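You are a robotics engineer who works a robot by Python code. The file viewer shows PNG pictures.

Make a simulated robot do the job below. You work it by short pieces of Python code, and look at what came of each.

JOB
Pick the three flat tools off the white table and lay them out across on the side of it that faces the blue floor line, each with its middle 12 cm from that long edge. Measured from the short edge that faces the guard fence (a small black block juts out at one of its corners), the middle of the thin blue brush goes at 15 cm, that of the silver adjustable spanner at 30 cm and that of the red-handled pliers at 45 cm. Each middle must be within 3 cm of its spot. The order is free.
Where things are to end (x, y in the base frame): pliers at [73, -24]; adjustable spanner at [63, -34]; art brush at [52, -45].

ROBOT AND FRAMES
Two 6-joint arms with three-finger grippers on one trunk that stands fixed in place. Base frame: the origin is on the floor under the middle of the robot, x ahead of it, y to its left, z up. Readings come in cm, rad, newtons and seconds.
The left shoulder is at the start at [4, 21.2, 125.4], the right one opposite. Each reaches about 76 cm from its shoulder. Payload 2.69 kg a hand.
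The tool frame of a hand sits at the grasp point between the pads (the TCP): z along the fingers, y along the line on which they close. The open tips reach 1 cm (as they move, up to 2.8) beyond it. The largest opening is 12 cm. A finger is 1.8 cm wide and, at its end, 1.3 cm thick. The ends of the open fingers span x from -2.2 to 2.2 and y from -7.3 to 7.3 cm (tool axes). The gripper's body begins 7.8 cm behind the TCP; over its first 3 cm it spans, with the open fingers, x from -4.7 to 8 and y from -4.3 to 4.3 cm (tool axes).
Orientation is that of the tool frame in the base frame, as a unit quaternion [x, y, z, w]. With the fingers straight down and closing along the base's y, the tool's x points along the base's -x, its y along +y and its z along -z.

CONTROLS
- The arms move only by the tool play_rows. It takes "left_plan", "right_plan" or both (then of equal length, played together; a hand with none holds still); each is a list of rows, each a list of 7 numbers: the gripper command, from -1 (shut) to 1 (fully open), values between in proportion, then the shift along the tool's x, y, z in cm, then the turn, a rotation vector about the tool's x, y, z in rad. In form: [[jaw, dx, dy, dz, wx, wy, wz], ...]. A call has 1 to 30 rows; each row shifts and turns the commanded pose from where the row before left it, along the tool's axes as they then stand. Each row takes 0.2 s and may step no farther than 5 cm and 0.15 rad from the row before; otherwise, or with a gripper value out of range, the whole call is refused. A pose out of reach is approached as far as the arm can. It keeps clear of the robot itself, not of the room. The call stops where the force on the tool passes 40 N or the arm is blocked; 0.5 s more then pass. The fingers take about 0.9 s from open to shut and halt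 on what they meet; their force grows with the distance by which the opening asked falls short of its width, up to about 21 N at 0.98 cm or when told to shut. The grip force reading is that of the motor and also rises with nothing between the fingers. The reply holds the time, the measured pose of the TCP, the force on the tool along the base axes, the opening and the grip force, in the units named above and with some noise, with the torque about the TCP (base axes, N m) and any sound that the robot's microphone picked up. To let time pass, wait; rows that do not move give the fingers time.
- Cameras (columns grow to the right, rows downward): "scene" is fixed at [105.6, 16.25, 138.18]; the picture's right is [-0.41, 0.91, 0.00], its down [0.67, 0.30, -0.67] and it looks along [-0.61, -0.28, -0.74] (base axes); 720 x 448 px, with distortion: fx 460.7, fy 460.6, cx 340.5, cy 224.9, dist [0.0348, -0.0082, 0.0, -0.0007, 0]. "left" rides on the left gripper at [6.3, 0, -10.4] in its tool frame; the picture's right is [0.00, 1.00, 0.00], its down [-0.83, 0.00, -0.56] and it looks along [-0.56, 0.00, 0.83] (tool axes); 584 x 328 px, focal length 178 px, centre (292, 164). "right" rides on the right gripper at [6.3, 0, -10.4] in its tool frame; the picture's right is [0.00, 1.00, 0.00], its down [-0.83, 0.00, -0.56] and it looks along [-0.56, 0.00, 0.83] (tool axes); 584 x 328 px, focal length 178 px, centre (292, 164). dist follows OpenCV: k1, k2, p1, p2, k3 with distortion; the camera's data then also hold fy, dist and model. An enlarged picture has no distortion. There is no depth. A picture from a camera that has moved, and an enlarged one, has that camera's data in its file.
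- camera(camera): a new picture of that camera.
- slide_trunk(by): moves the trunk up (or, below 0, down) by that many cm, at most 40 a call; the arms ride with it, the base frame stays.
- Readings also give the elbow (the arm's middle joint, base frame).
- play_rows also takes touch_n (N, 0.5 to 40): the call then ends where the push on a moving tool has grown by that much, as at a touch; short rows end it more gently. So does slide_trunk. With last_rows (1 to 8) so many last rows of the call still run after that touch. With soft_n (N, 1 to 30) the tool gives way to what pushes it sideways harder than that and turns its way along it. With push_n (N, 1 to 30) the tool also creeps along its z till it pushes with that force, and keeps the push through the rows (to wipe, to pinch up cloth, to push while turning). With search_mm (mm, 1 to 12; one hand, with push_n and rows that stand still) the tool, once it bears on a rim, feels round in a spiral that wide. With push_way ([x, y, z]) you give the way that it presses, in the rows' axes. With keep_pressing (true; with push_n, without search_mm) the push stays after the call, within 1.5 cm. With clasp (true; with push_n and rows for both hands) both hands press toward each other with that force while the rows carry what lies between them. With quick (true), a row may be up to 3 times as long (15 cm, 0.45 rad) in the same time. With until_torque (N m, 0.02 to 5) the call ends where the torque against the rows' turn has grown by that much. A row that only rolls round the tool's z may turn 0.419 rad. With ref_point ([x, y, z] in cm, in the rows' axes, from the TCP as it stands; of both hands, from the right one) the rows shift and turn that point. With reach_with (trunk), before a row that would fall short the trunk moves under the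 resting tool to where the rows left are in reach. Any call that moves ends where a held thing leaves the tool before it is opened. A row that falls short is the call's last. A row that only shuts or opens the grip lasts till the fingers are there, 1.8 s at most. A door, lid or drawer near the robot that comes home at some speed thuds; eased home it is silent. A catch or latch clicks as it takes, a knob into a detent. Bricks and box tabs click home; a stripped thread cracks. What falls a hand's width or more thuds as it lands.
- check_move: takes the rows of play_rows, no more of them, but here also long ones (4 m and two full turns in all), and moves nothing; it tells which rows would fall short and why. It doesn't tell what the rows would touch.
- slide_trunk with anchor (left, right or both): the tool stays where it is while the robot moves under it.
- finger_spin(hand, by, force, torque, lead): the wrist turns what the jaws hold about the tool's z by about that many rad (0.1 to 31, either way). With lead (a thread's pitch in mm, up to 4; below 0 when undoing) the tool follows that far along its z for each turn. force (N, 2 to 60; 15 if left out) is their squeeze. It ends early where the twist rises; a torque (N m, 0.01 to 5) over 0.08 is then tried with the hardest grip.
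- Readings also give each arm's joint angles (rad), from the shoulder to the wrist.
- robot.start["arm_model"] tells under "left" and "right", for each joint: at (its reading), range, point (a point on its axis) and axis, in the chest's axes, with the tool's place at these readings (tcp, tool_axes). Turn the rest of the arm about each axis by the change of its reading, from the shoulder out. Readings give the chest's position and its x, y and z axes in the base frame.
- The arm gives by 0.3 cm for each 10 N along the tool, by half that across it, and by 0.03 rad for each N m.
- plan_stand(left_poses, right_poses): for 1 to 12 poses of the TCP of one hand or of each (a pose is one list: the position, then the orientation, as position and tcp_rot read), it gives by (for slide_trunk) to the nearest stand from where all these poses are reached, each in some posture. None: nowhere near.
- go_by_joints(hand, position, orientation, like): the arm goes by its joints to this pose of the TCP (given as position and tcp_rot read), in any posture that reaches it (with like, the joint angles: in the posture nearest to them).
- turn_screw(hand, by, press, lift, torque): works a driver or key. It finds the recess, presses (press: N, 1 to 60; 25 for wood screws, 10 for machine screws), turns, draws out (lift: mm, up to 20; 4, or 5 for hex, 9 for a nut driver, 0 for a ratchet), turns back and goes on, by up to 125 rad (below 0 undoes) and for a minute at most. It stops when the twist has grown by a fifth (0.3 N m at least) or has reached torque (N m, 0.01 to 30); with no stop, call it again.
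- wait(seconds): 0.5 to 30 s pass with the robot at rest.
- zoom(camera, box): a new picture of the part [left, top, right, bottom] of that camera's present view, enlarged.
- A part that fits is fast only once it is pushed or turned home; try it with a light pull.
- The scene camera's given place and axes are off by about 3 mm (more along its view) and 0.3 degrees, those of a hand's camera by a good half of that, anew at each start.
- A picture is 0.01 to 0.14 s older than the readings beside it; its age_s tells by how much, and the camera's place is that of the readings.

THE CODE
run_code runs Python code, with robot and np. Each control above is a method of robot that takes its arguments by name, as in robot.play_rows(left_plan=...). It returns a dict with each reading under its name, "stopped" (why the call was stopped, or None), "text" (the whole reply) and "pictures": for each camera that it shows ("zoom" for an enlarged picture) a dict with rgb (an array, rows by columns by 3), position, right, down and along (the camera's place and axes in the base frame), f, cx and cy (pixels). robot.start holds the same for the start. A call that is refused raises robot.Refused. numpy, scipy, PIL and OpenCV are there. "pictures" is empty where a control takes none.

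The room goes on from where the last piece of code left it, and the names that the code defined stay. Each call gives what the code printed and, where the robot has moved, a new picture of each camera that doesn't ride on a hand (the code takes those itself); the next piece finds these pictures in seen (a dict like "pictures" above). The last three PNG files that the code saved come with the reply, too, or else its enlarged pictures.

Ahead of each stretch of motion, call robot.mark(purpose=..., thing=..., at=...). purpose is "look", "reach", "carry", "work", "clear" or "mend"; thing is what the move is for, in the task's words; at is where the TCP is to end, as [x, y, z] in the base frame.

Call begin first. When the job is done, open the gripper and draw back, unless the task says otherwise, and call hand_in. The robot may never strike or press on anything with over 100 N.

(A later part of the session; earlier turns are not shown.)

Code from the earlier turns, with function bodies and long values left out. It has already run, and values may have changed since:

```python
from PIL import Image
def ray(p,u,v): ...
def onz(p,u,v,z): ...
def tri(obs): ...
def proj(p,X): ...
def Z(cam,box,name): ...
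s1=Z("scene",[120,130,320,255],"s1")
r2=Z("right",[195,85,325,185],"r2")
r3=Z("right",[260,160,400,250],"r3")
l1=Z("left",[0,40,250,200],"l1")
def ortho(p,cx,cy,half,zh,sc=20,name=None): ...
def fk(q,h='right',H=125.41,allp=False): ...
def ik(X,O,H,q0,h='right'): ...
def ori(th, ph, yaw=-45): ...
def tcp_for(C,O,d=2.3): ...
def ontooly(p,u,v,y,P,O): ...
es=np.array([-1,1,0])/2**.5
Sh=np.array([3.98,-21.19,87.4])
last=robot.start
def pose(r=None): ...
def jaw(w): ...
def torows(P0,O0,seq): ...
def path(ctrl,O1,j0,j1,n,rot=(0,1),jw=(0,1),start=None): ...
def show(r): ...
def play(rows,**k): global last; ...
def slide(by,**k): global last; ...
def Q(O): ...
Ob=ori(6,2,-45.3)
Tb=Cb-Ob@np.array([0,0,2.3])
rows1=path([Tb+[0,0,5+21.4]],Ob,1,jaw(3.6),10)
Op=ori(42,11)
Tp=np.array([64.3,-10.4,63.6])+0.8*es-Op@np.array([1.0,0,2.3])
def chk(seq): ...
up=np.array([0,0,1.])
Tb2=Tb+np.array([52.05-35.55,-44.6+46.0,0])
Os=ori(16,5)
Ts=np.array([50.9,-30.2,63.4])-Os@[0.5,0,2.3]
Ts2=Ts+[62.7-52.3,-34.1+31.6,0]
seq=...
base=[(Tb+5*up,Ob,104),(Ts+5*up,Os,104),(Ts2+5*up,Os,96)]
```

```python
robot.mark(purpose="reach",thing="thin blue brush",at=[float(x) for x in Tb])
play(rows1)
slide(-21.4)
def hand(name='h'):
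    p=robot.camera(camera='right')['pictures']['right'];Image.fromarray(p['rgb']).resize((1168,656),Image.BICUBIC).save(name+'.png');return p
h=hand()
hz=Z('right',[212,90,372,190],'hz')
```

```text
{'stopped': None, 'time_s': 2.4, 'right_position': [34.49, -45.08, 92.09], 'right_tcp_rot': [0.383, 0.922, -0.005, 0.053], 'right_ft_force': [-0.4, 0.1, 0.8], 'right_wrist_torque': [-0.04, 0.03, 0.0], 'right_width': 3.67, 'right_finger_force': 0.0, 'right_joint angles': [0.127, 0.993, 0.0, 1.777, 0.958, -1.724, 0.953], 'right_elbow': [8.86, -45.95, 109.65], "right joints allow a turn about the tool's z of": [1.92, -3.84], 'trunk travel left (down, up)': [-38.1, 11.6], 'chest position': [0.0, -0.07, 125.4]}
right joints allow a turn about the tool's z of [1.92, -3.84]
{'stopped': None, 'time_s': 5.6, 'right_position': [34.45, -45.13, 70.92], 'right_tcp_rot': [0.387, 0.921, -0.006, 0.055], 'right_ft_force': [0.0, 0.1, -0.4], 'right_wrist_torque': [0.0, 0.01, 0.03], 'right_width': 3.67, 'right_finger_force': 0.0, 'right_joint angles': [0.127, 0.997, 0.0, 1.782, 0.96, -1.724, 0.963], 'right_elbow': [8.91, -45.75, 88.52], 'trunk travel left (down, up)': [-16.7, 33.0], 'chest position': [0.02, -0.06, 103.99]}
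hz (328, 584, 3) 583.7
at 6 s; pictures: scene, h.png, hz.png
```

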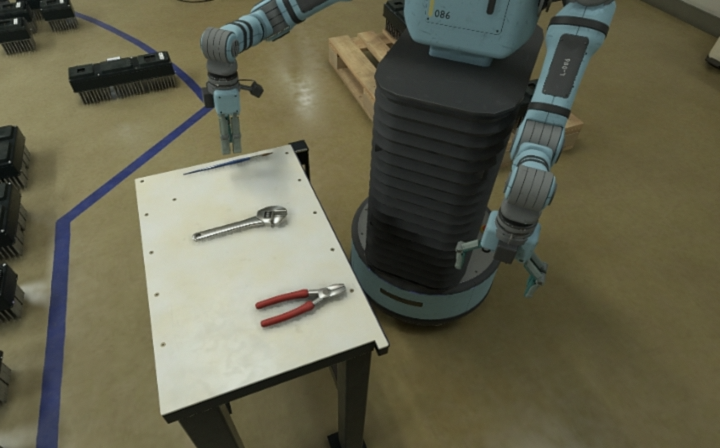

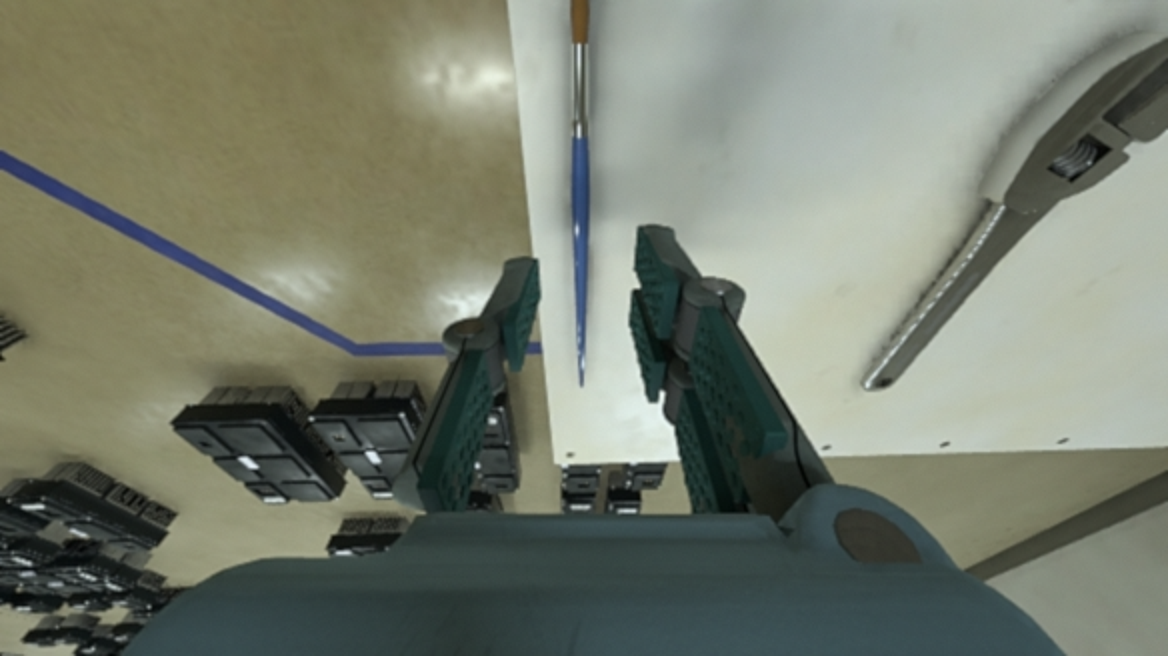

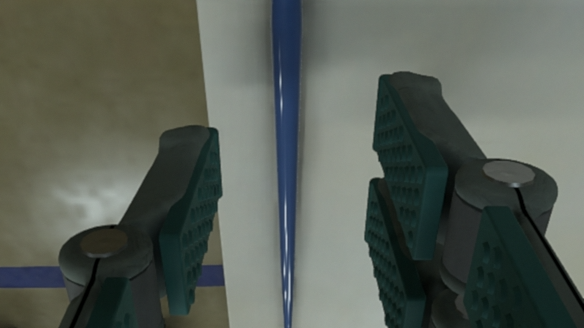

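```python
P,O=pose()
for u,v in [(580,136),(581,200),(581,385)]: print(onz(h,u/2,v/2,63.25))
print(tri([(h,290,68),(s1,466,101.5),(r2,251,152.5)]),tri([(h,290.5,192.5),(s1,227,160),(r2,125,286)]))
print('dia',np.linalg.norm(onz(hz,272,20,63.3)-onz(hz,301.5,20,63.3)), onz(hz,286.7,20,63.3))
for u,v in [(380,77),(373,147),(370,181),(364,237)]: print('f',ontooly(hz,u,v,1.835,P,O))
for u,v in [(217,130),(221,193)]: print('t',ontooly(hz,u,v,-1.835,P,O))
print('edge',onz(h,554/2,463/2,62.8))
```

```text
[ 31.69 -42.35  63.25]
[ 33.7  -44.33  63.25]
[ 43.25 -54.05  63.25]
(array([ 31.75, -42.34,  63.3 ]), [np.float64(0.06445388295124752), np.float64(0.1527839281841391), np.float64(0.18125696250723072)]) (array([ 43.46, -54.15,  63.02]), [np.float64(0.08110779623709143), np.float64(0.17674940269076977), np.float64(0.12728150775699093)])
dia 0.8687021594028087 [ 33.41 -44.06  63.3 ]
f [2.35 1.83 1.99]
f [0.66 1.83 2.1 ]
f [-0.23  1.83  2.09]
f [-1.96  1.83  2.26]
t [ 0.92 -1.83  2.43]
t [-0.73 -1.83  2.35]
edge [ 49.54 -64.1   62.8 ]
at 6 s; pictures: none, as the robot has not moved
```

```python
def descend(T,O,j0,j1,zslow,zend,n=6,step=0.15):
    P0,O0=pose();A=np.array([T[0],T[1],zslow])
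    rows=path([A],O,j0,j1,n,rot=(0,.7),jw=(0,.6))
    m=int(np.ceil((zslow-zend)/step))
    return rows+torows(A,O,[(A-up*step*(i+1),O,j1) for i in range(m)])
Cb=np.array([34.77,-45.42,63.25]);Tb=Cb-Ob@np.array([0,0,2.1])
play(descend(Tb,Ob,jaw(3.6),jaw(2.6),66.0,64.8),touch_n=2.5)
h=hand();hz=Z('right',[212,90,372,190],'hz');sz=Z('scene',[170,120,290,195],'sz')
```

```text
{'stopped': "stopped in row 8 (right hand): the force on the tool changed by as much as was asked; the commanded pose now lies on the row's line, as far along as the tool got", 'time_s': 8.5, 'right_position': [34.45, -45.24, 66.03], 'right_tcp_rot': [0.384, 0.922, -0.002, 0.056], 'right_ft_force': [0.3, 0.0, 1.4], 'right_wrist_torque': [-0.02, 0.01, 0.01], 'right_width': 2.79, 'right_finger_force': 0.1, 'right_joint angles': [0.087, 0.89, 0.0, 1.677, 0.846, -1.628, 0.866], 'right_elbow': [8.35, -44.03, 86.0], "right joints allow a turn about the tool's z of": [2.094, -3.84], 'trunk travel left (down, up)': [-16.7, 33.1], 'chest position': [0.02, -0.05, 103.99]}
right joints allow a turn about the tool's z of [2.094, -3.84]
stopped in row 8 (right hand) the force on the tool changed by as much as was asked; the commanded pose now lies on the row's line, as far along as the tool got
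hz (328, 584, 3) 583.7
sz (450, 720, 3) 2765.9
at 8 s; pictures: scene, h.png, hz.png, sz.png
```

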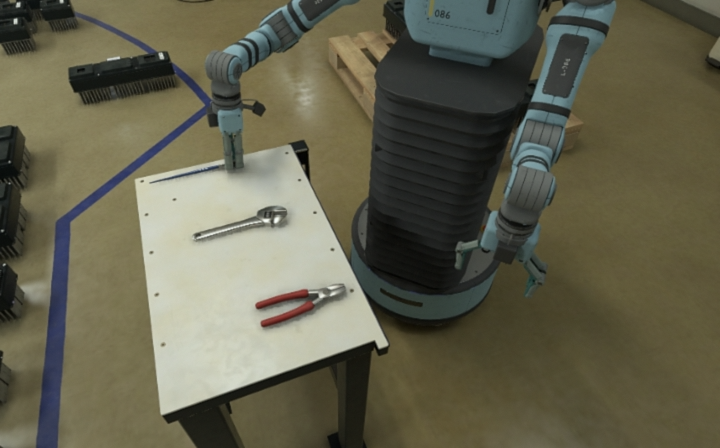

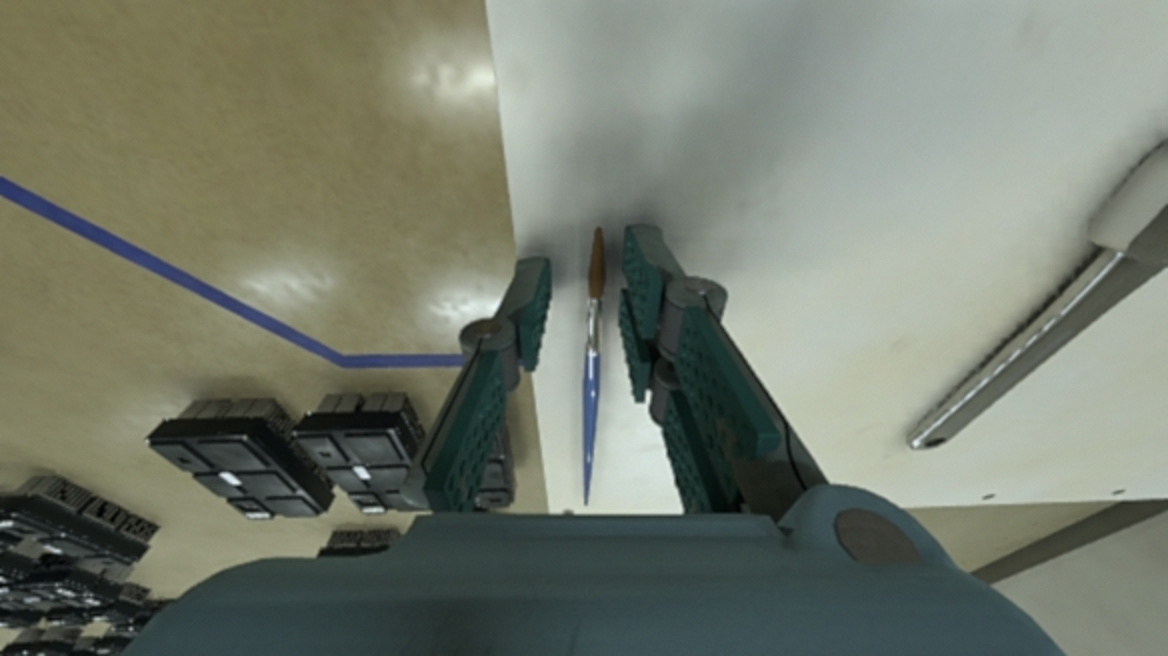

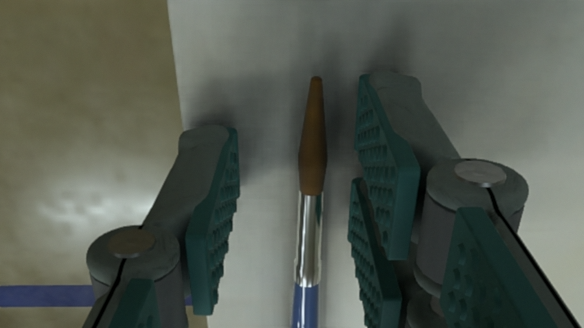

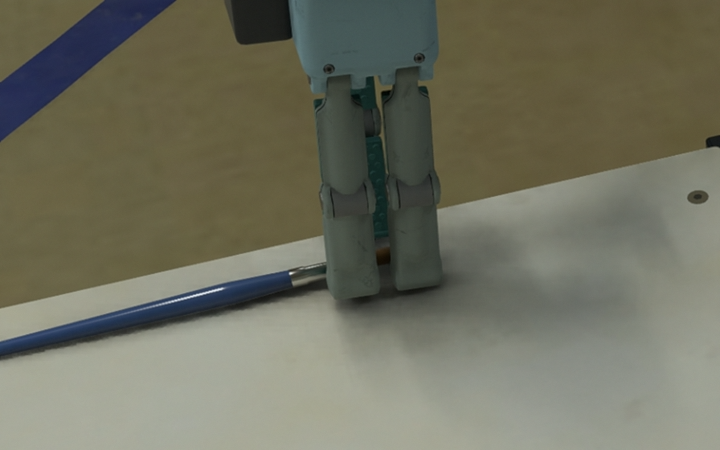

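```python
s1b=Z("scene",[120,130,320,255],"s1b")
hz2=Z('right',[160,105,424,260],'hz2')
s2b=Z("scene",[230,260,400,366],"s2b")
for u,v in [(599,228),(593,352),(586.5,503)]: print(onz(h,u/2,v/2,63.25))
```

```text
s1b (450, 720, 3) 1660.3
hz2 (328, 584, 3) 376.6
s2b (450, 720, 3) 1955.0
[ 33.71 -43.59  63.25]
[ 38.12 -48.14  63.25]
[ 49.34 -59.64  63.25]
at 8 s; pictures: s1b.png, hz2.png, s2b.png
```

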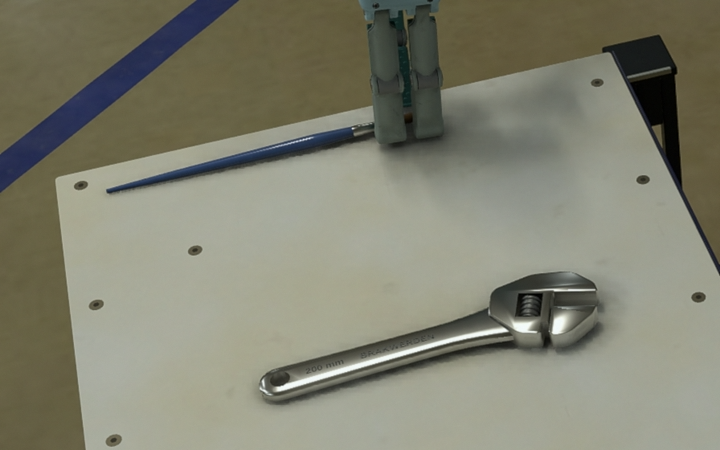

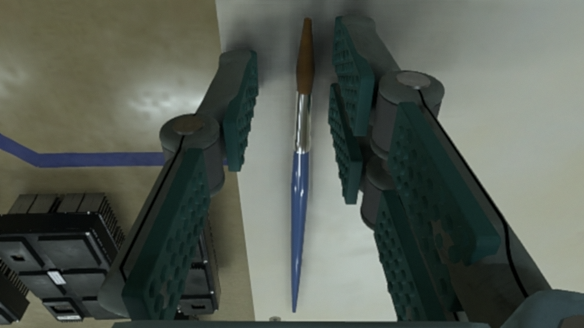

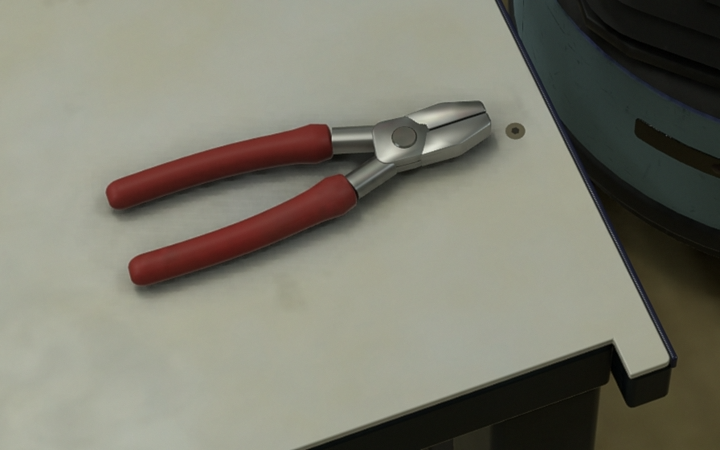

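```python
fe=tri([(hz2,301.5,152),(s1b,352,132)]);en=tri([(hz2,294.5,311),(s1b,107,191)]);print(fe,en)
ax=en[0]-fe[0];ax[2]=0;print(np.linalg.norm(ax));ax/=np.linalg.norm(ax);yb=np.degrees(np.arctan2(ax[1],ax[0]));print(yb)
Mb=fe[0]+ax*5.25;Cb=fe[0]+ax*4.3
Ob=ori(6,2,yb);Tb=Cb-Ob@np.array([0,0,2.6]);Tb[2]=66.05;print(Mb,Tb)
P,O=pose()
rows=path([P+1.6*up,Tb+1.6*up,Tb],Ob,jaw(2.6),jaw(2.6),8)
print(robot.check_move(right_plan=rows)['text'])
assert abs(Tb[0]-40.9)<.6 and abs(Tb[1]+51.05)<.6
robot.mark(purpose="mend",thing="thin blue brush",at=[float(x) for x in Tb])
play(rows)
h=hand();sz=Z('scene',[140,125,260,200],'sz')
```

```text
(array([ 37.89, -47.77,  63.48]), [np.float64(0.25910906731400535), np.float64(0.25910906731398886)]) (array([ 49.33, -59.46,  63.17]), [np.float64(0.22981009912098616), np.float64(0.22981009912099304)])
16.35939366014276
-45.62022354683909
[ 41.56 -51.52  63.48] [ 40.64 -50.71  66.05]
every row is in reach
{'stopped': None, 'time_s': 10.4, 'right_position': [40.63, -50.76, 66.1], 'right_tcp_rot': [0.388, 0.92, -0.002, 0.054], 'right_ft_force': [-0.9, -0.1, 1.3], 'right_wrist_torque': [-0.01, 0.03, 0.0], 'right_width': 2.79, 'right_finger_force': 0.0, 'right_joint angles': [0.461, 0.764, 0.0, 1.168, 0.661, -1.62, 0.517], 'right_elbow': [16.03, -41.6, 86.26], "right joints allow a turn about the tool's z of": [2.443, -3.491], 'trunk travel left (down, up)': [-16.7, 33.1], 'chest position': [0.01, -0.05, 103.99]}
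right joints allow a turn about the tool's z of [2.443, -3.491]
sz (450, 720, 3) 2765.9
at 10 s; pictures: scene, h.png, sz.png
```

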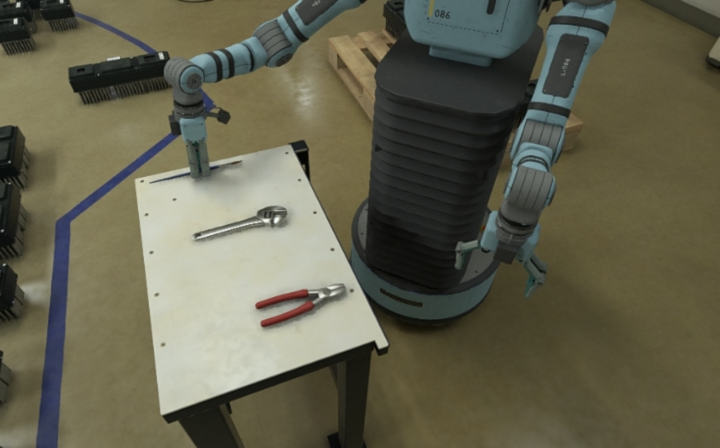

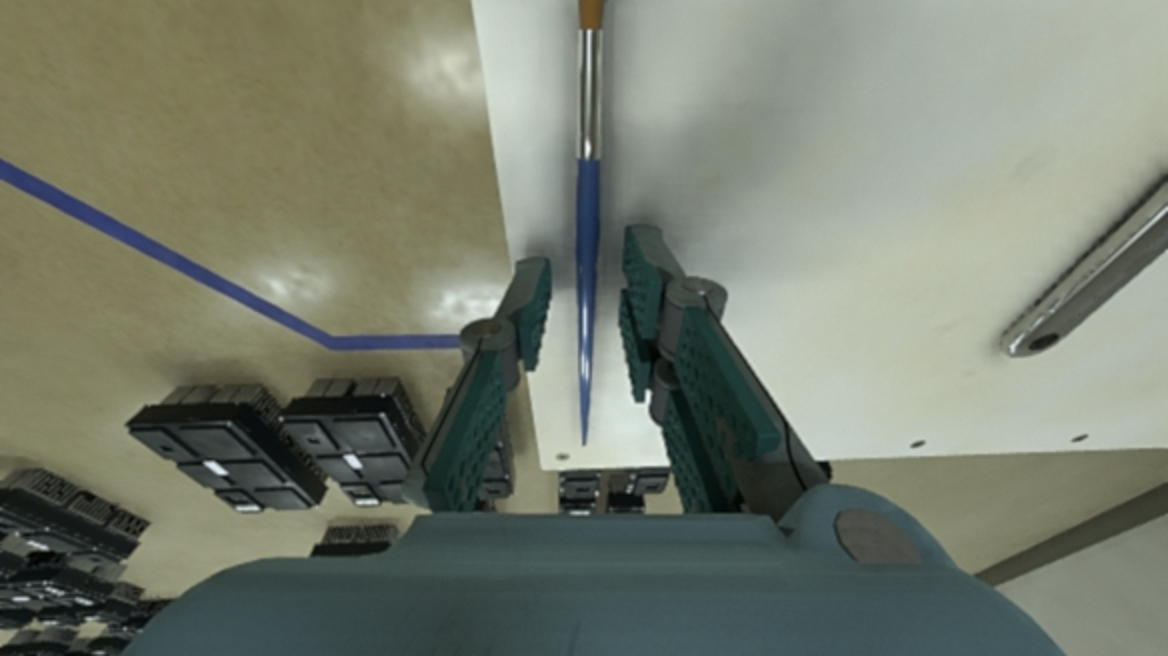

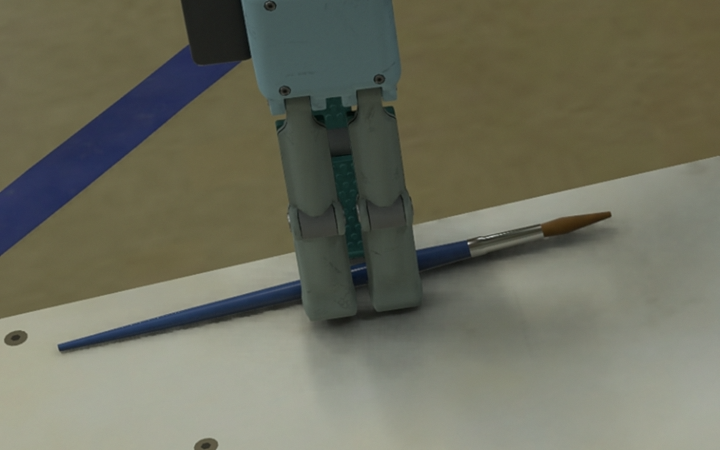

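```python
robot.mark(purpose="reach",thing="thin blue brush",at=[float(x) for x in Tb])
play([[-1,0,0,0,0,0,0]])
h=hand();sz=Z('scene',[140,125,260,200],'sz')
```

```text
{'stopped': None, 'time_s': 11.2, 'right_position': [40.65, -50.77, 65.85], 'right_tcp_rot': [0.388, 0.92, -0.003, 0.054], 'right_ft_force': [0.0, 0.1, 0.4], 'right_mean force': [-0.26, -0.23, 1.33], 'right_wrist_torque': [0.03, 0.02, 0.0], 'right_width': 0.9, 'right_finger_force': 20.9, 'right_joint angles': [0.461, 0.763, 0.0, 1.166, 0.658, -1.616, 0.517], 'right_elbow': [16.03, -41.6, 86.26], "right joints allow a turn about the tool's z of": [2.443, -3.491], 'trunk travel left (down, up)': [-16.7, 33.1], 'chest position': [0.02, -0.05, 103.99]}
left_mean force [-0.22, 0.06, -0.05]
right_mean force [-0.26, -0.23, 1.33]
right joints allow a turn about the tool's z of [2.443, -3.491]
sz (450, 720, 3) 2765.9
at 11 s; pictures: scene, h.png, sz.png
```

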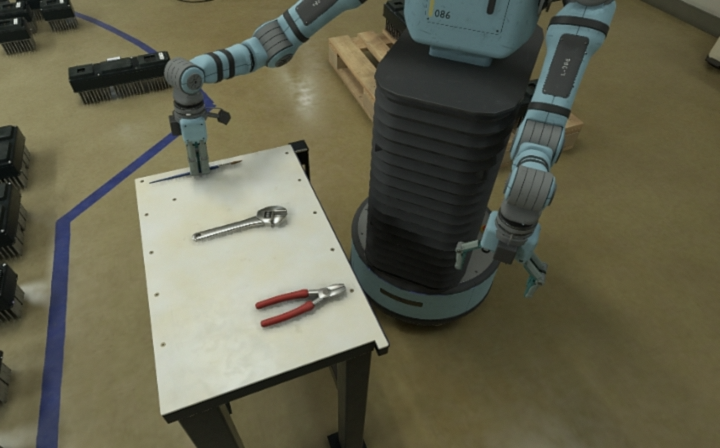

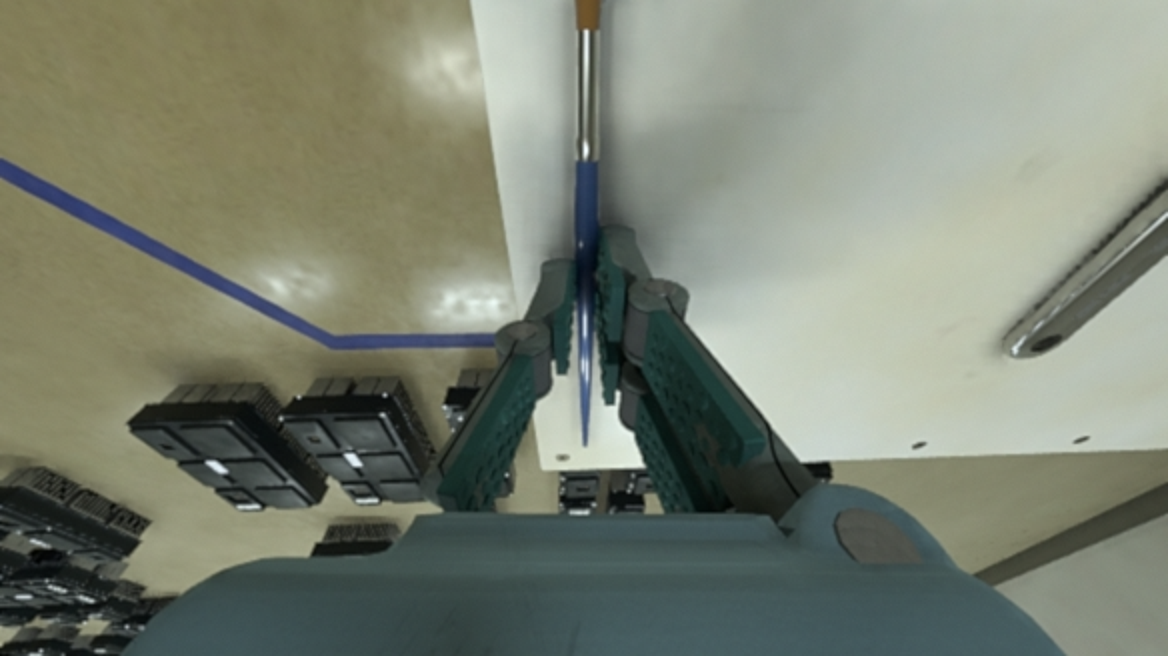

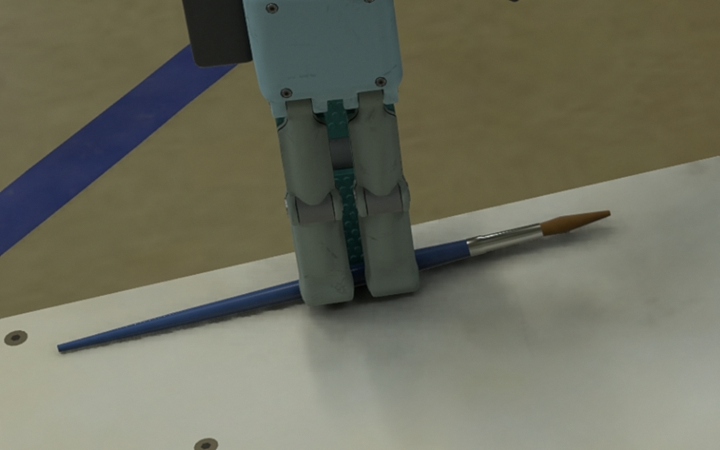

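```python
Tb2=Tb+np.array([52.0-Mb[0],-44.5-Mb[1],0]);Ob2=ori(6,2,-45)
rows=path([Tb+6*up,Tb2+6*up,Tb2+0.9*up],Ob2,-1,-1,13,rot=(.2,.8),start=(Tb,Ob))
t=robot.check_move(right_plan=rows)['text'];print(t);assert 'every' in t
robot.mark(purpose="carry",thing="thin blue brush",at=[float(x) for x in Tb2])
play(rows)
h=hand();sz=Z("scene",[120,130,320,255],'sz')
```

```text
every row is in reach
{'stopped': None, 'time_s': 14.2, 'right_position': [51.25, -43.75, 66.76], 'right_tcp_rot': [0.383, 0.922, -0.004, 0.055], 'right_ft_force': [-0.3, -0.7, -0.2], 'right_wrist_torque': [0.0, 0.02, 0.01], 'right_width': 0.9, 'right_finger_force': 21.2, 'right_joint angles': [0.916, 0.443, 0.0, 0.663, 0.25, -1.517, 0.442], 'right_elbow': [26.79, -33.77, 90.22], "right joints allow a turn about the tool's z of": [2.443, -3.316], 'trunk travel left (down, up)': [-16.7, 33.1], 'chest position': [0.04, -0.07, 103.99]}
right joints allow a turn about the tool's z of [2.443, -3.316]
sz (450, 720, 3) 1660.3
at 14 s; pictures: scene, h.png, sz.png
```

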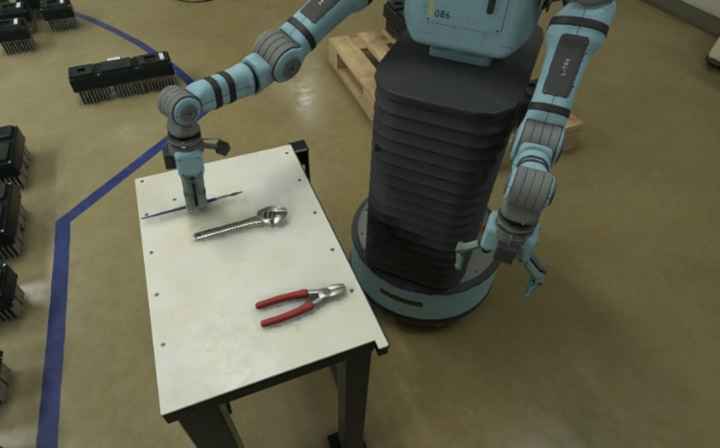

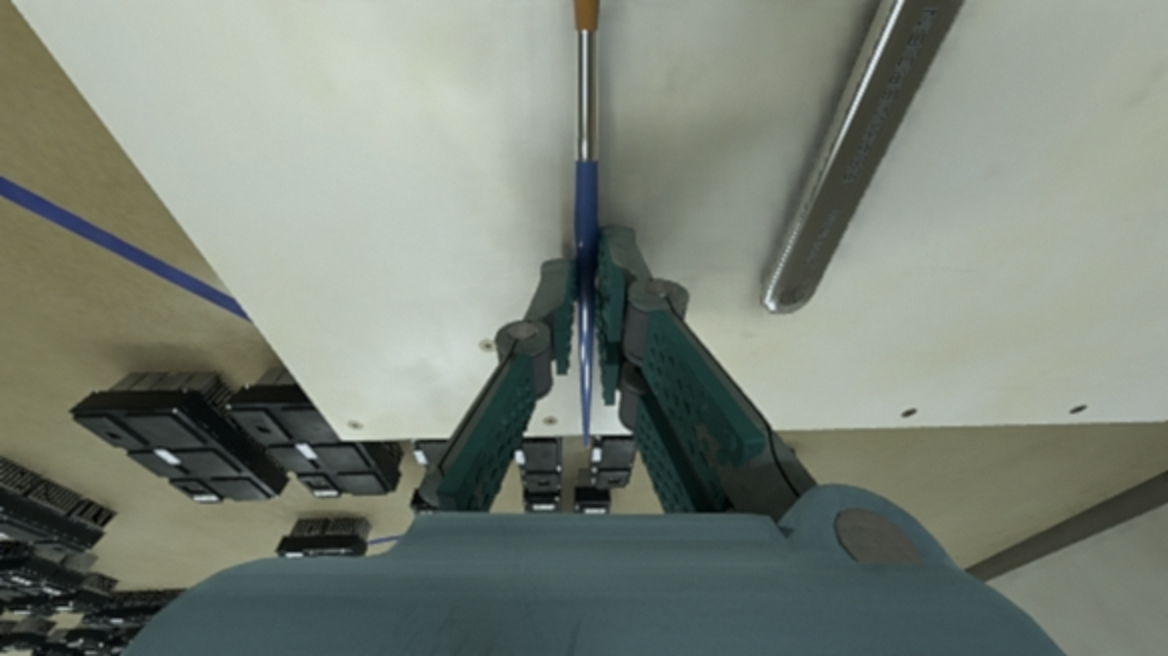

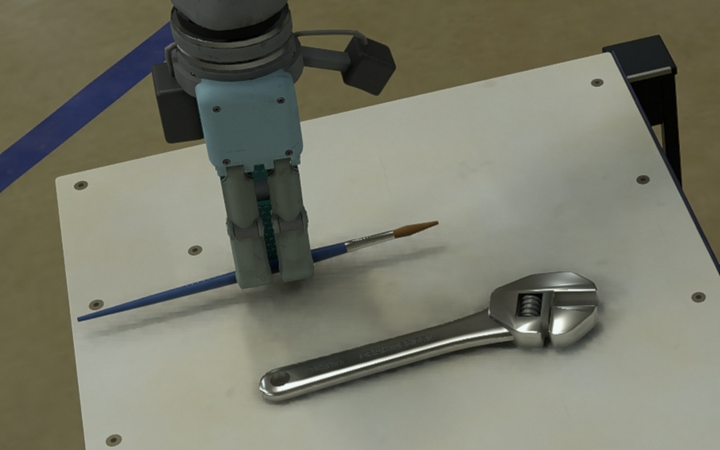

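```python
def vrows(O,dzs,j): return [[j,*map(float,O.T@(up*d)),0,0,0] for d in dzs]
play(vrows(Ob2,[-.3,-.2,-.15,-.1,-.1,-.1,-.1,-.1],-1),touch_n=2.0)
if last['stopped'] and last['right_position'][2]<66.25:
    robot.mark(purpose="clear",thing="thin blue brush",at=[float(x) for x in Tb2+3*up])
    play([[jaw(w),0,0,0,0,0,0] for w in (1.3,1.9,2.6)])
h=hand();sz=Z("scene",[120,130,320,255],'sz')
```

```text
{'stopped': "stopped in row 8 (right hand): the force on the tool changed by as much as was asked; the commanded pose now lies on the row's line, as far along as the tool got", 'time_s': 16.4, 'right_position': [51.14, -43.78, 65.89], 'right_tcp_rot': [0.383, 0.922, -0.004, 0.055], 'right_ft_force': [0.5, 0.3, 0.9], 'right_wrist_torque': [0.01, 0.05, 0.03], 'right_width': 0.9, 'right_finger_force': 20.5, 'right_joint angles': [0.925, 0.438, 0.0, 0.609, 0.244, -1.471, 0.433], 'right_elbow': [26.53, -33.69, 90.34], "right joints allow a turn about the tool's z of": [2.443, -3.316], 'trunk travel left (down, up)': [-16.7, 33.1], 'chest position': [0.02, -0.05, 103.99]}
right joints allow a turn about the tool's z of [2.443, -3.316]
stopped in row 8 (right hand) the force on the tool changed by as much as was asked; the commanded pose now lies on the row's line, as far along as the tool got
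{'stopped': None, 'time_s': 17.5, 'right_position': [51.21, -43.65, 65.91], 'right_tcp_rot': [0.383, 0.922, -0.004, 0.054], 'right_ft_force': [-1.3, 0.2, 3.7], 'right_mean force': [-0.86, -0.42, 1.39], 'right_wrist_torque': [0.12, 0.08, 0.03], 'right_width': 2.55, 'right_finger_force': 0.1, 'right_joint angles': [0.932, 0.436, 0.0, 0.595, 0.241, -1.468, 0.429], 'right_elbow': [27.31, -33.57, 90.37], "right joints allow a turn about the tool's z of": [2.443, -3.316], 'trunk travel left (down, up)': [-16.7, 33.1], 'chest position': [-0.02, 0.02, 103.95]}
left_mean force [-0.16, 0.1, -0.18]
right_mean force [-0.86, -0.42, 1.39]
right joints allow a turn about the tool's z of [2.443, -3.316]
sz (450, 720, 3) 1660.3
at 18 s; pictures: scene, h.png, sz.png
```

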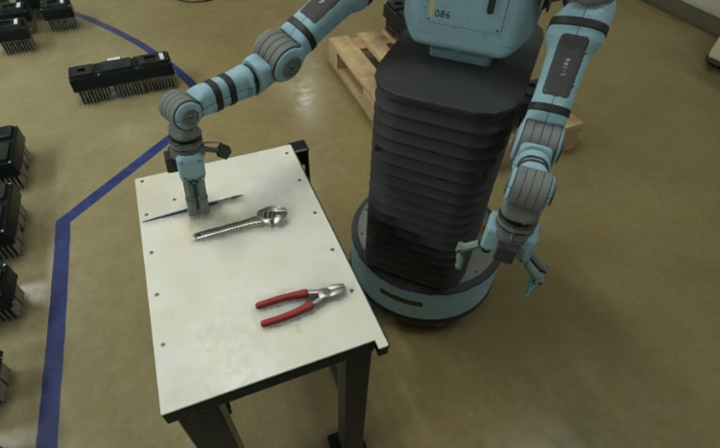

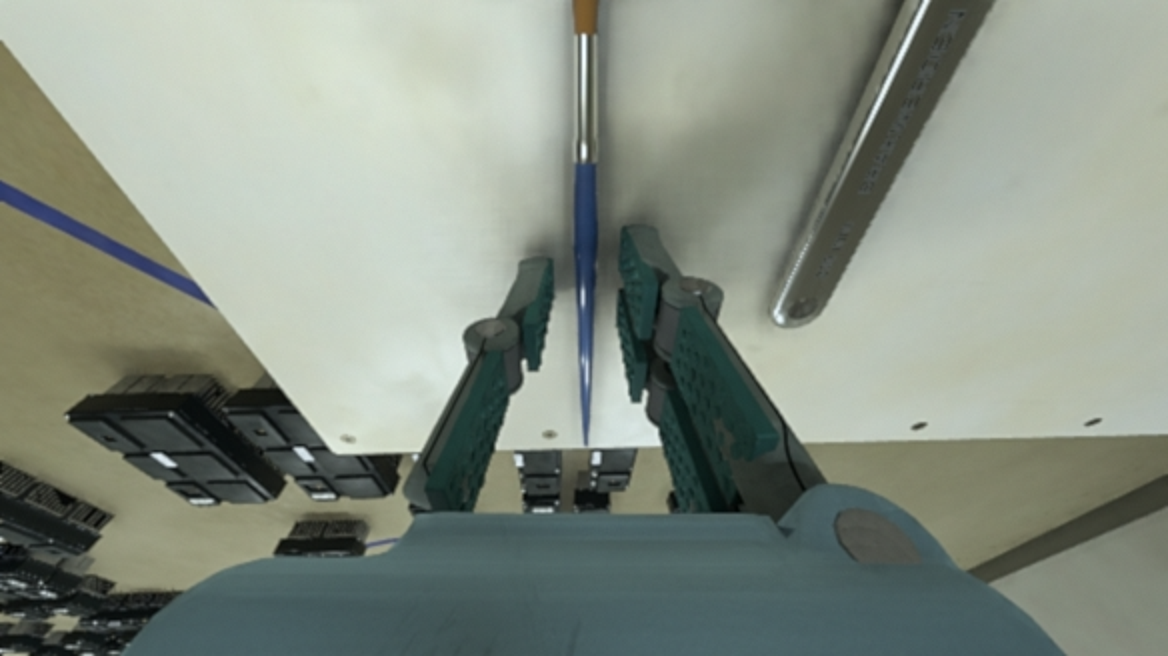

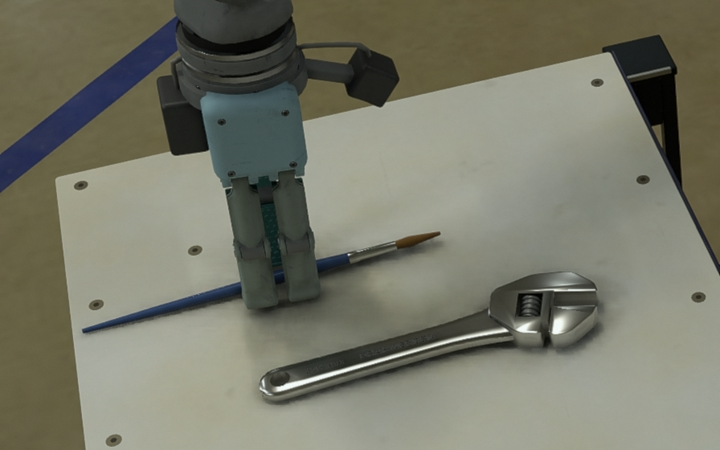

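```python
ZT=62.93
print('brush',onz(sz,83,330,63.15),onz(sz,439,233.5,63.45))
print(tri([(s1,279,377),(r3,82,196),(l1,60,229),(h,803/2,307/2)]))
for u,v in [(259,388),(598,296),(604,308),(590,282),(500,323),(400,349),(300,372)]: print((u,v),onz(sz,u,v,63.8),onz(sz,u,v,64.3))
Ms=np.array([52.35,-31.65,63.4]);Cs=Ms+1.5*es
for th,ph in [(10,4),(12,4),(12,5),(14,4),(14,5),(16,5)]:
    O=ori(th,ph);T=Cs-O@[0,0,2.5]+[62.7-Ms[0],-34.0-Ms[1],0]
    print(th,ph,[round(np.linalg.norm(T-22.04*O[:,2]-[3.98,-21.19,H]),2) for H in (97,94,91,87.4)])
```

```text
brush [ 60.17 -52.1   63.15] [ 44.09 -36.54  63.45]
(array([ 58.87, -38.23,  63.77]), [np.float64(0.09829192280363502), np.float64(0.10370659357037336), np.float64(0.2183446666129182), np.float64(0.1411396988279778)])
(259, 388) [ 59.99 -38.87  63.8 ] [ 60.3  -38.49  64.3 ]
(598, 296) [ 45.09 -24.23  63.8 ] [ 45.49 -23.96  64.3 ]
(604, 308) [ 45.84 -23.4   63.8 ] [ 46.24 -23.13  64.3 ]
(590, 282) [ 44.22 -25.28  63.8 ] [ 44.63 -25.    64.3 ]
(500, 323) [ 49.58 -28.6   63.8 ] [ 49.96 -28.3   64.3 ]
(400, 349) [ 53.92 -32.99  63.8 ] [ 54.27 -32.66  64.3 ]
(300, 372) [ 57.95 -37.4   63.8 ] [ 58.27 -37.04  64.3 ]
10 4 [np.float64(55.19), np.float64(54.75), np.float64(54.48), np.float64(54.37)]
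12 4 [np.float64(54.55), np.float64(54.09), np.float64(53.81), np.float64(53.68)]
12 5 [np.float64(54.32), np.float64(53.86), np.float64(53.57), np.float64(53.45)]
14 4 [np.float64(53.92), np.float64(53.45), np.float64(53.15), np.float64(53.01)]
14 5 [np.float64(53.69), np.float64(53.22), np.float64(52.91), np.float64(52.77)]
16 5 [np.float64(53.08), np.float64(52.59), np.float64(52.27), np.float64(52.11)]
at 18 s; pictures: none, as the robot has not moved
```

```python
Os=ori(15,5,-45.5);Cs=np.array([51.4,-30.55,63.5]);Ts=Cs-Os@[0,0,2.55];print(Ts)
P,O=pose()
robot.mark(purpose="reach",thing="silver adjustable spanner",at=[float(x) for x in Ts])
rows=path([P+5*up,Ts+5.5*up,Ts+3*up],Os,jaw(2.6),jaw(4.6),11,rot=(.2,.9),jw=(.2,.7))
t=robot.check_move(right_plan=rows)['text'];print(t);assert 'every' in t
play(rows)
h=hand();sz=Z("scene",[120,130,320,255],'sz');ortho(h,52,-33,13,63.8,28,'o2');
```

```text
[ 50.78 -30.23  65.95]
every row is in reach
{'stopped': None, 'time_s': 20.2, 'right_position': [50.72, -30.36, 69.09], 'right_tcp_rot': [0.387, 0.912, -0.013, 0.135], 'right_ft_force': [0.0, -0.1, -0.2], 'right_wrist_torque': [0.0, -0.02, -0.03], 'right_width': 4.61, 'right_finger_force': 0.1, 'right_joint angles': [0.616, 0.178, 0.0, 1.417, 0.038, -1.787, 0.731], 'right_elbow': [23.02, -26.31, 82.18], "right joints allow a turn about the tool's z of": [2.269, -3.665], 'trunk travel left (down, up)': [-16.7, 33.1], 'chest position': [0.09, -0.03, 104.06]}
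right joints allow a turn about the tool's z of [2.269, -3.665]
sz (450, 720, 3) 1660.3
at 20 s; pictures: scene, h.png, sz.png, o2.png
```

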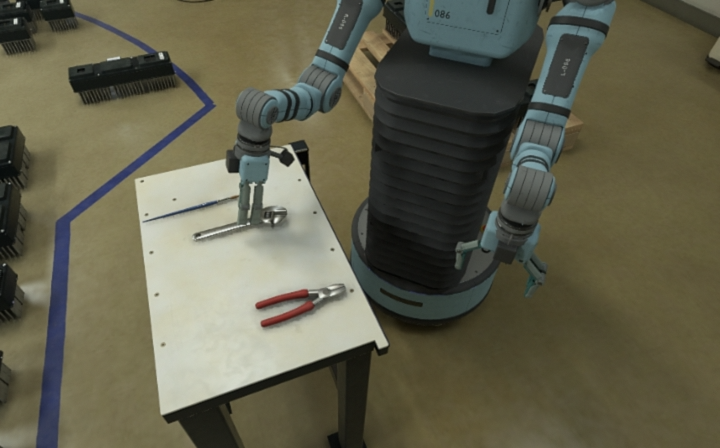

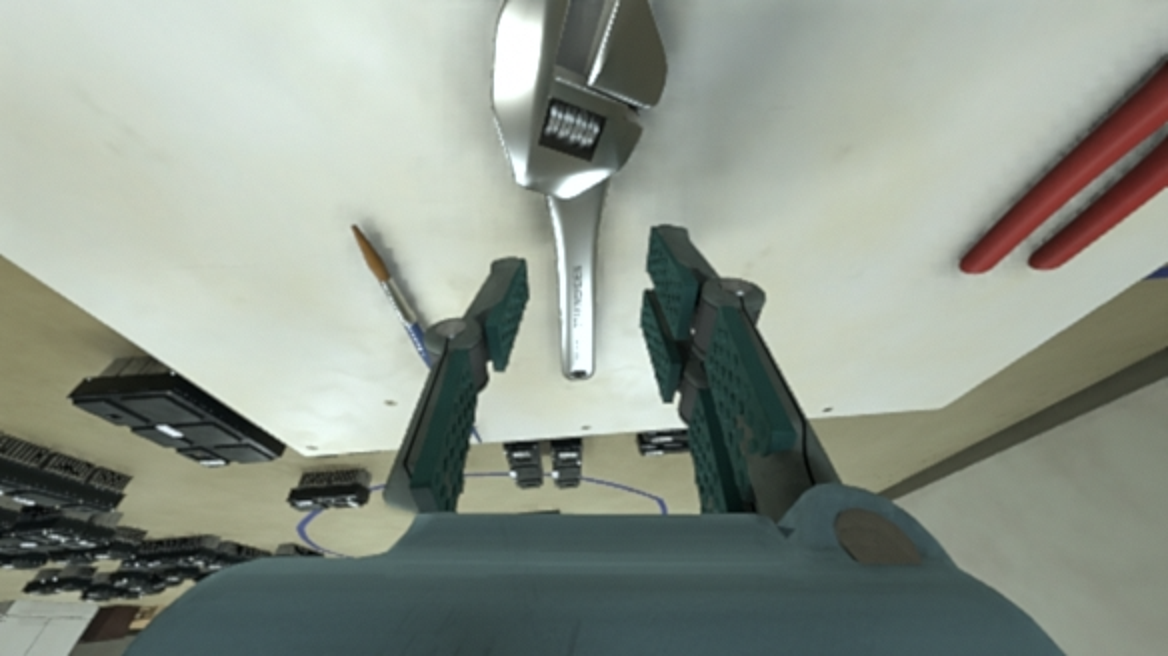

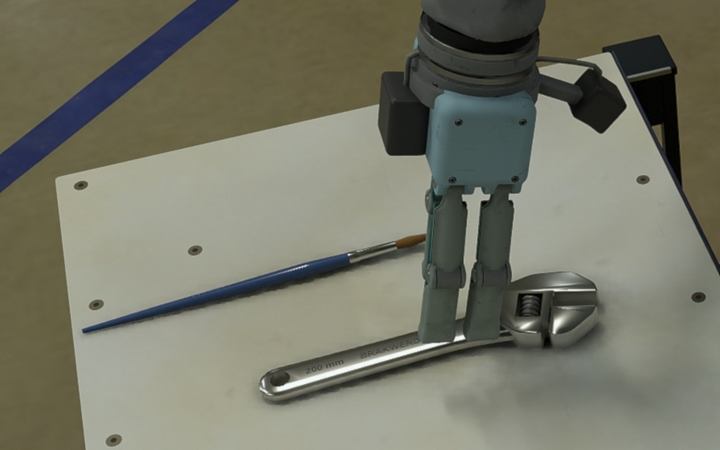

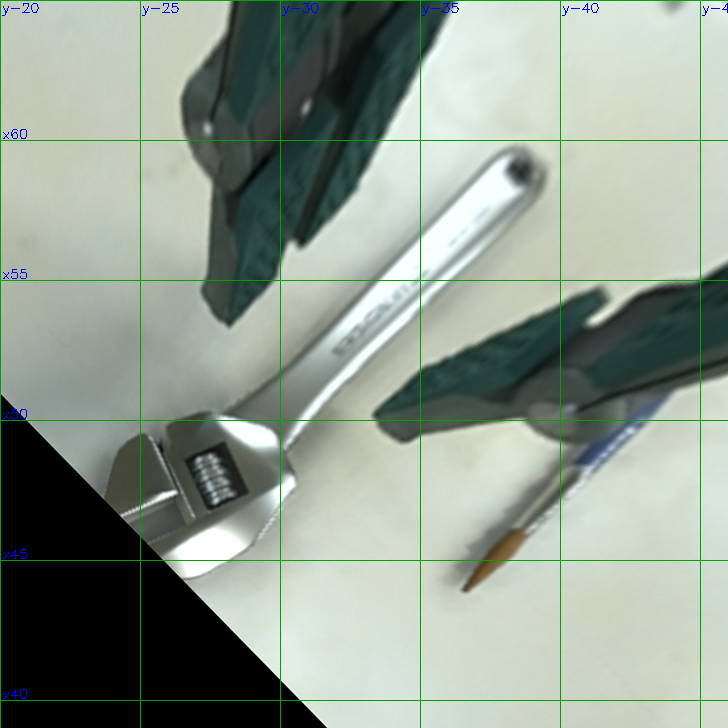

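```python
a=onz(h,576/2,235/2,63.7);b=onz(h,578/2,370/2,63.7);print(a,b,np.degrees(np.arctan2(*(b-a)[1::-1])))
Ts0=Ts.copy()
Cs=np.array([51.35,-30.8,63.5]);Ts=Cs-Os@[0,0,2.55]
A=np.array([Ts[0],Ts[1],66.45])
rows=path([A],Os,jaw(4.6),jaw(4.0),4,start=(Ts0+3*up,Os),jw=(0,.5))+vrows(Os,[-.12]*8,jaw(4.0))
play(rows,touch_n=2.0)
h=hand();sz=Z("scene",[180,175,300,250],'sz')
```

```text
[ 51.21 -30.78  63.7 ] [ 58.72 -38.4   63.7 ] -45.40195614095944
{'stopped': "stopped in row 9 (right hand): the force on the tool changed by as much as was asked; the commanded pose now lies on the row's line, as far along as the tool got", 'time_s': 22.7, 'right_position': [50.77, -30.58, 66.22], 'right_tcp_rot': [0.387, 0.912, -0.013, 0.134], 'right_ft_force': [-0.1, 0.0, 0.7], 'right_wrist_torque': [0.01, 0.03, -0.02], 'right_width': 3.95, 'right_finger_force': 0.2, 'right_joint angles': [0.585, 0.178, 0.0, 1.346, 0.04, -1.686, 0.731], 'right_elbow': [21.99, -26.32, 81.31], "right joints allow a turn about the tool's z of": [2.269, -3.665], 'trunk travel left (down, up)': [-16.7, 33.1], 'chest position': [0.08, -0.03, 104.06]}
right joints allow a turn about the tool's z of [2.269, -3.665]
stopped in row 9 (right hand) the force on the tool changed by as much as was asked; the commanded pose now lies on the row's line, as far along as the tool got
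sz (450, 720, 3) 2765.9
at 23 s; pictures: scene, h.png, sz.png
```

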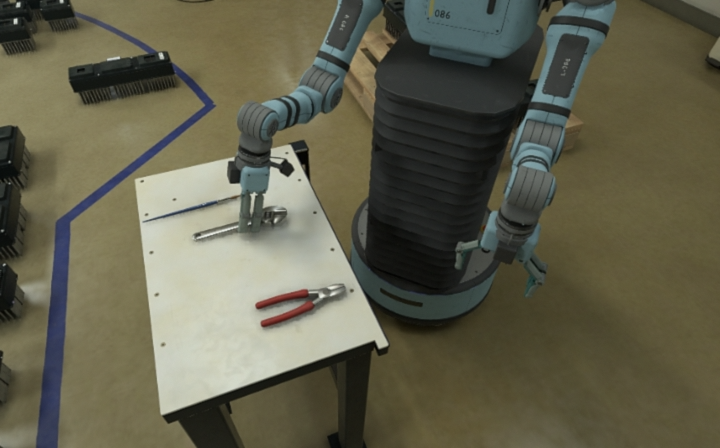

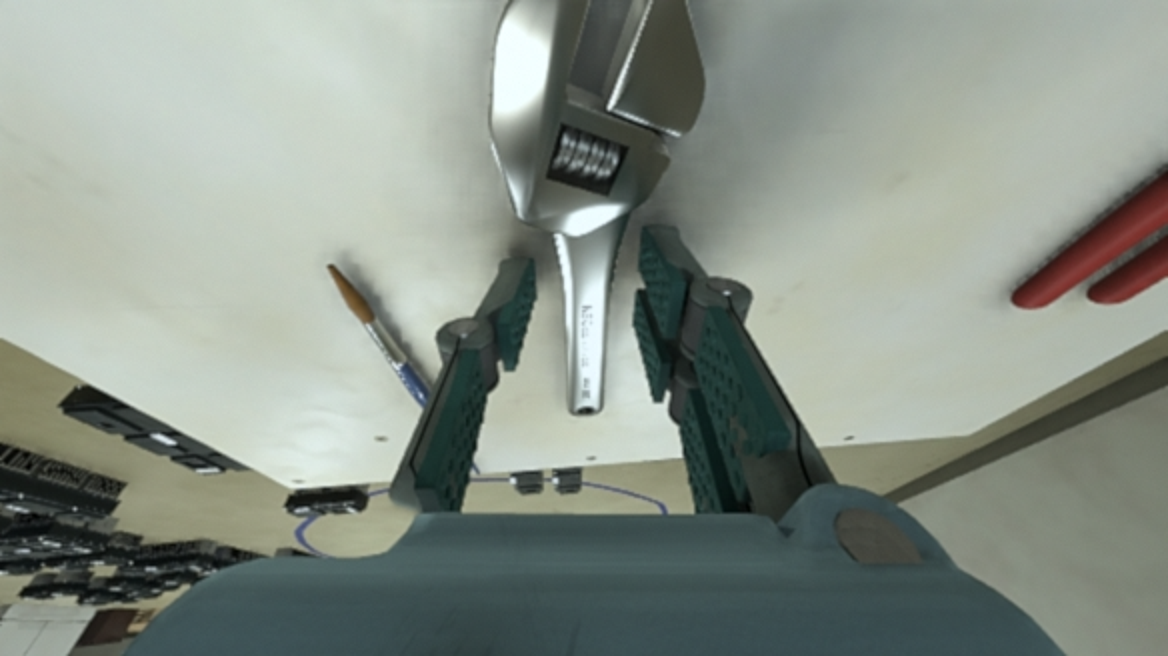

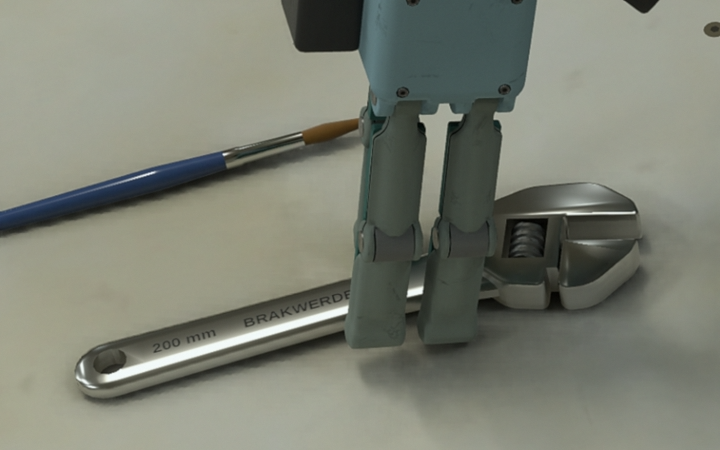

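```python
play([[-1,0,0,0,0,0,0]])
h=hand();sz=Z("scene",[180,175,300,250],'sz')
```

```text
{'stopped': None, 'time_s': 23.2, 'right_position': [50.79, -30.58, 66.2], 'right_tcp_rot': [0.387, 0.912, -0.013, 0.134], 'right_ft_force': [0.6, -1.0, 0.0], 'right_mean force': [-0.54, 0.18, 0.51], 'right_wrist_torque': [-0.06, 0.01, 0.02], 'right_width': 2.39, 'right_finger_force': 20.9, 'right_joint angles': [0.585, 0.178, 0.0, 1.344, 0.04, -1.686, 0.731], 'right_elbow': [21.99, -26.32, 81.31], "right joints allow a turn about the tool's z of": [2.269, -3.665], 'trunk travel left (down, up)': [-16.7, 33.1], 'chest position': [0.1, -0.03, 104.06]}
left_mean force [-0.07, 0.14, 0.26]
right_mean force [-0.54, 0.18, 0.51]
right joints allow a turn about the tool's z of [2.269, -3.665]
sz (450, 720, 3) 2765.9
at 23 s; pictures: scene, h.png, sz.png
```

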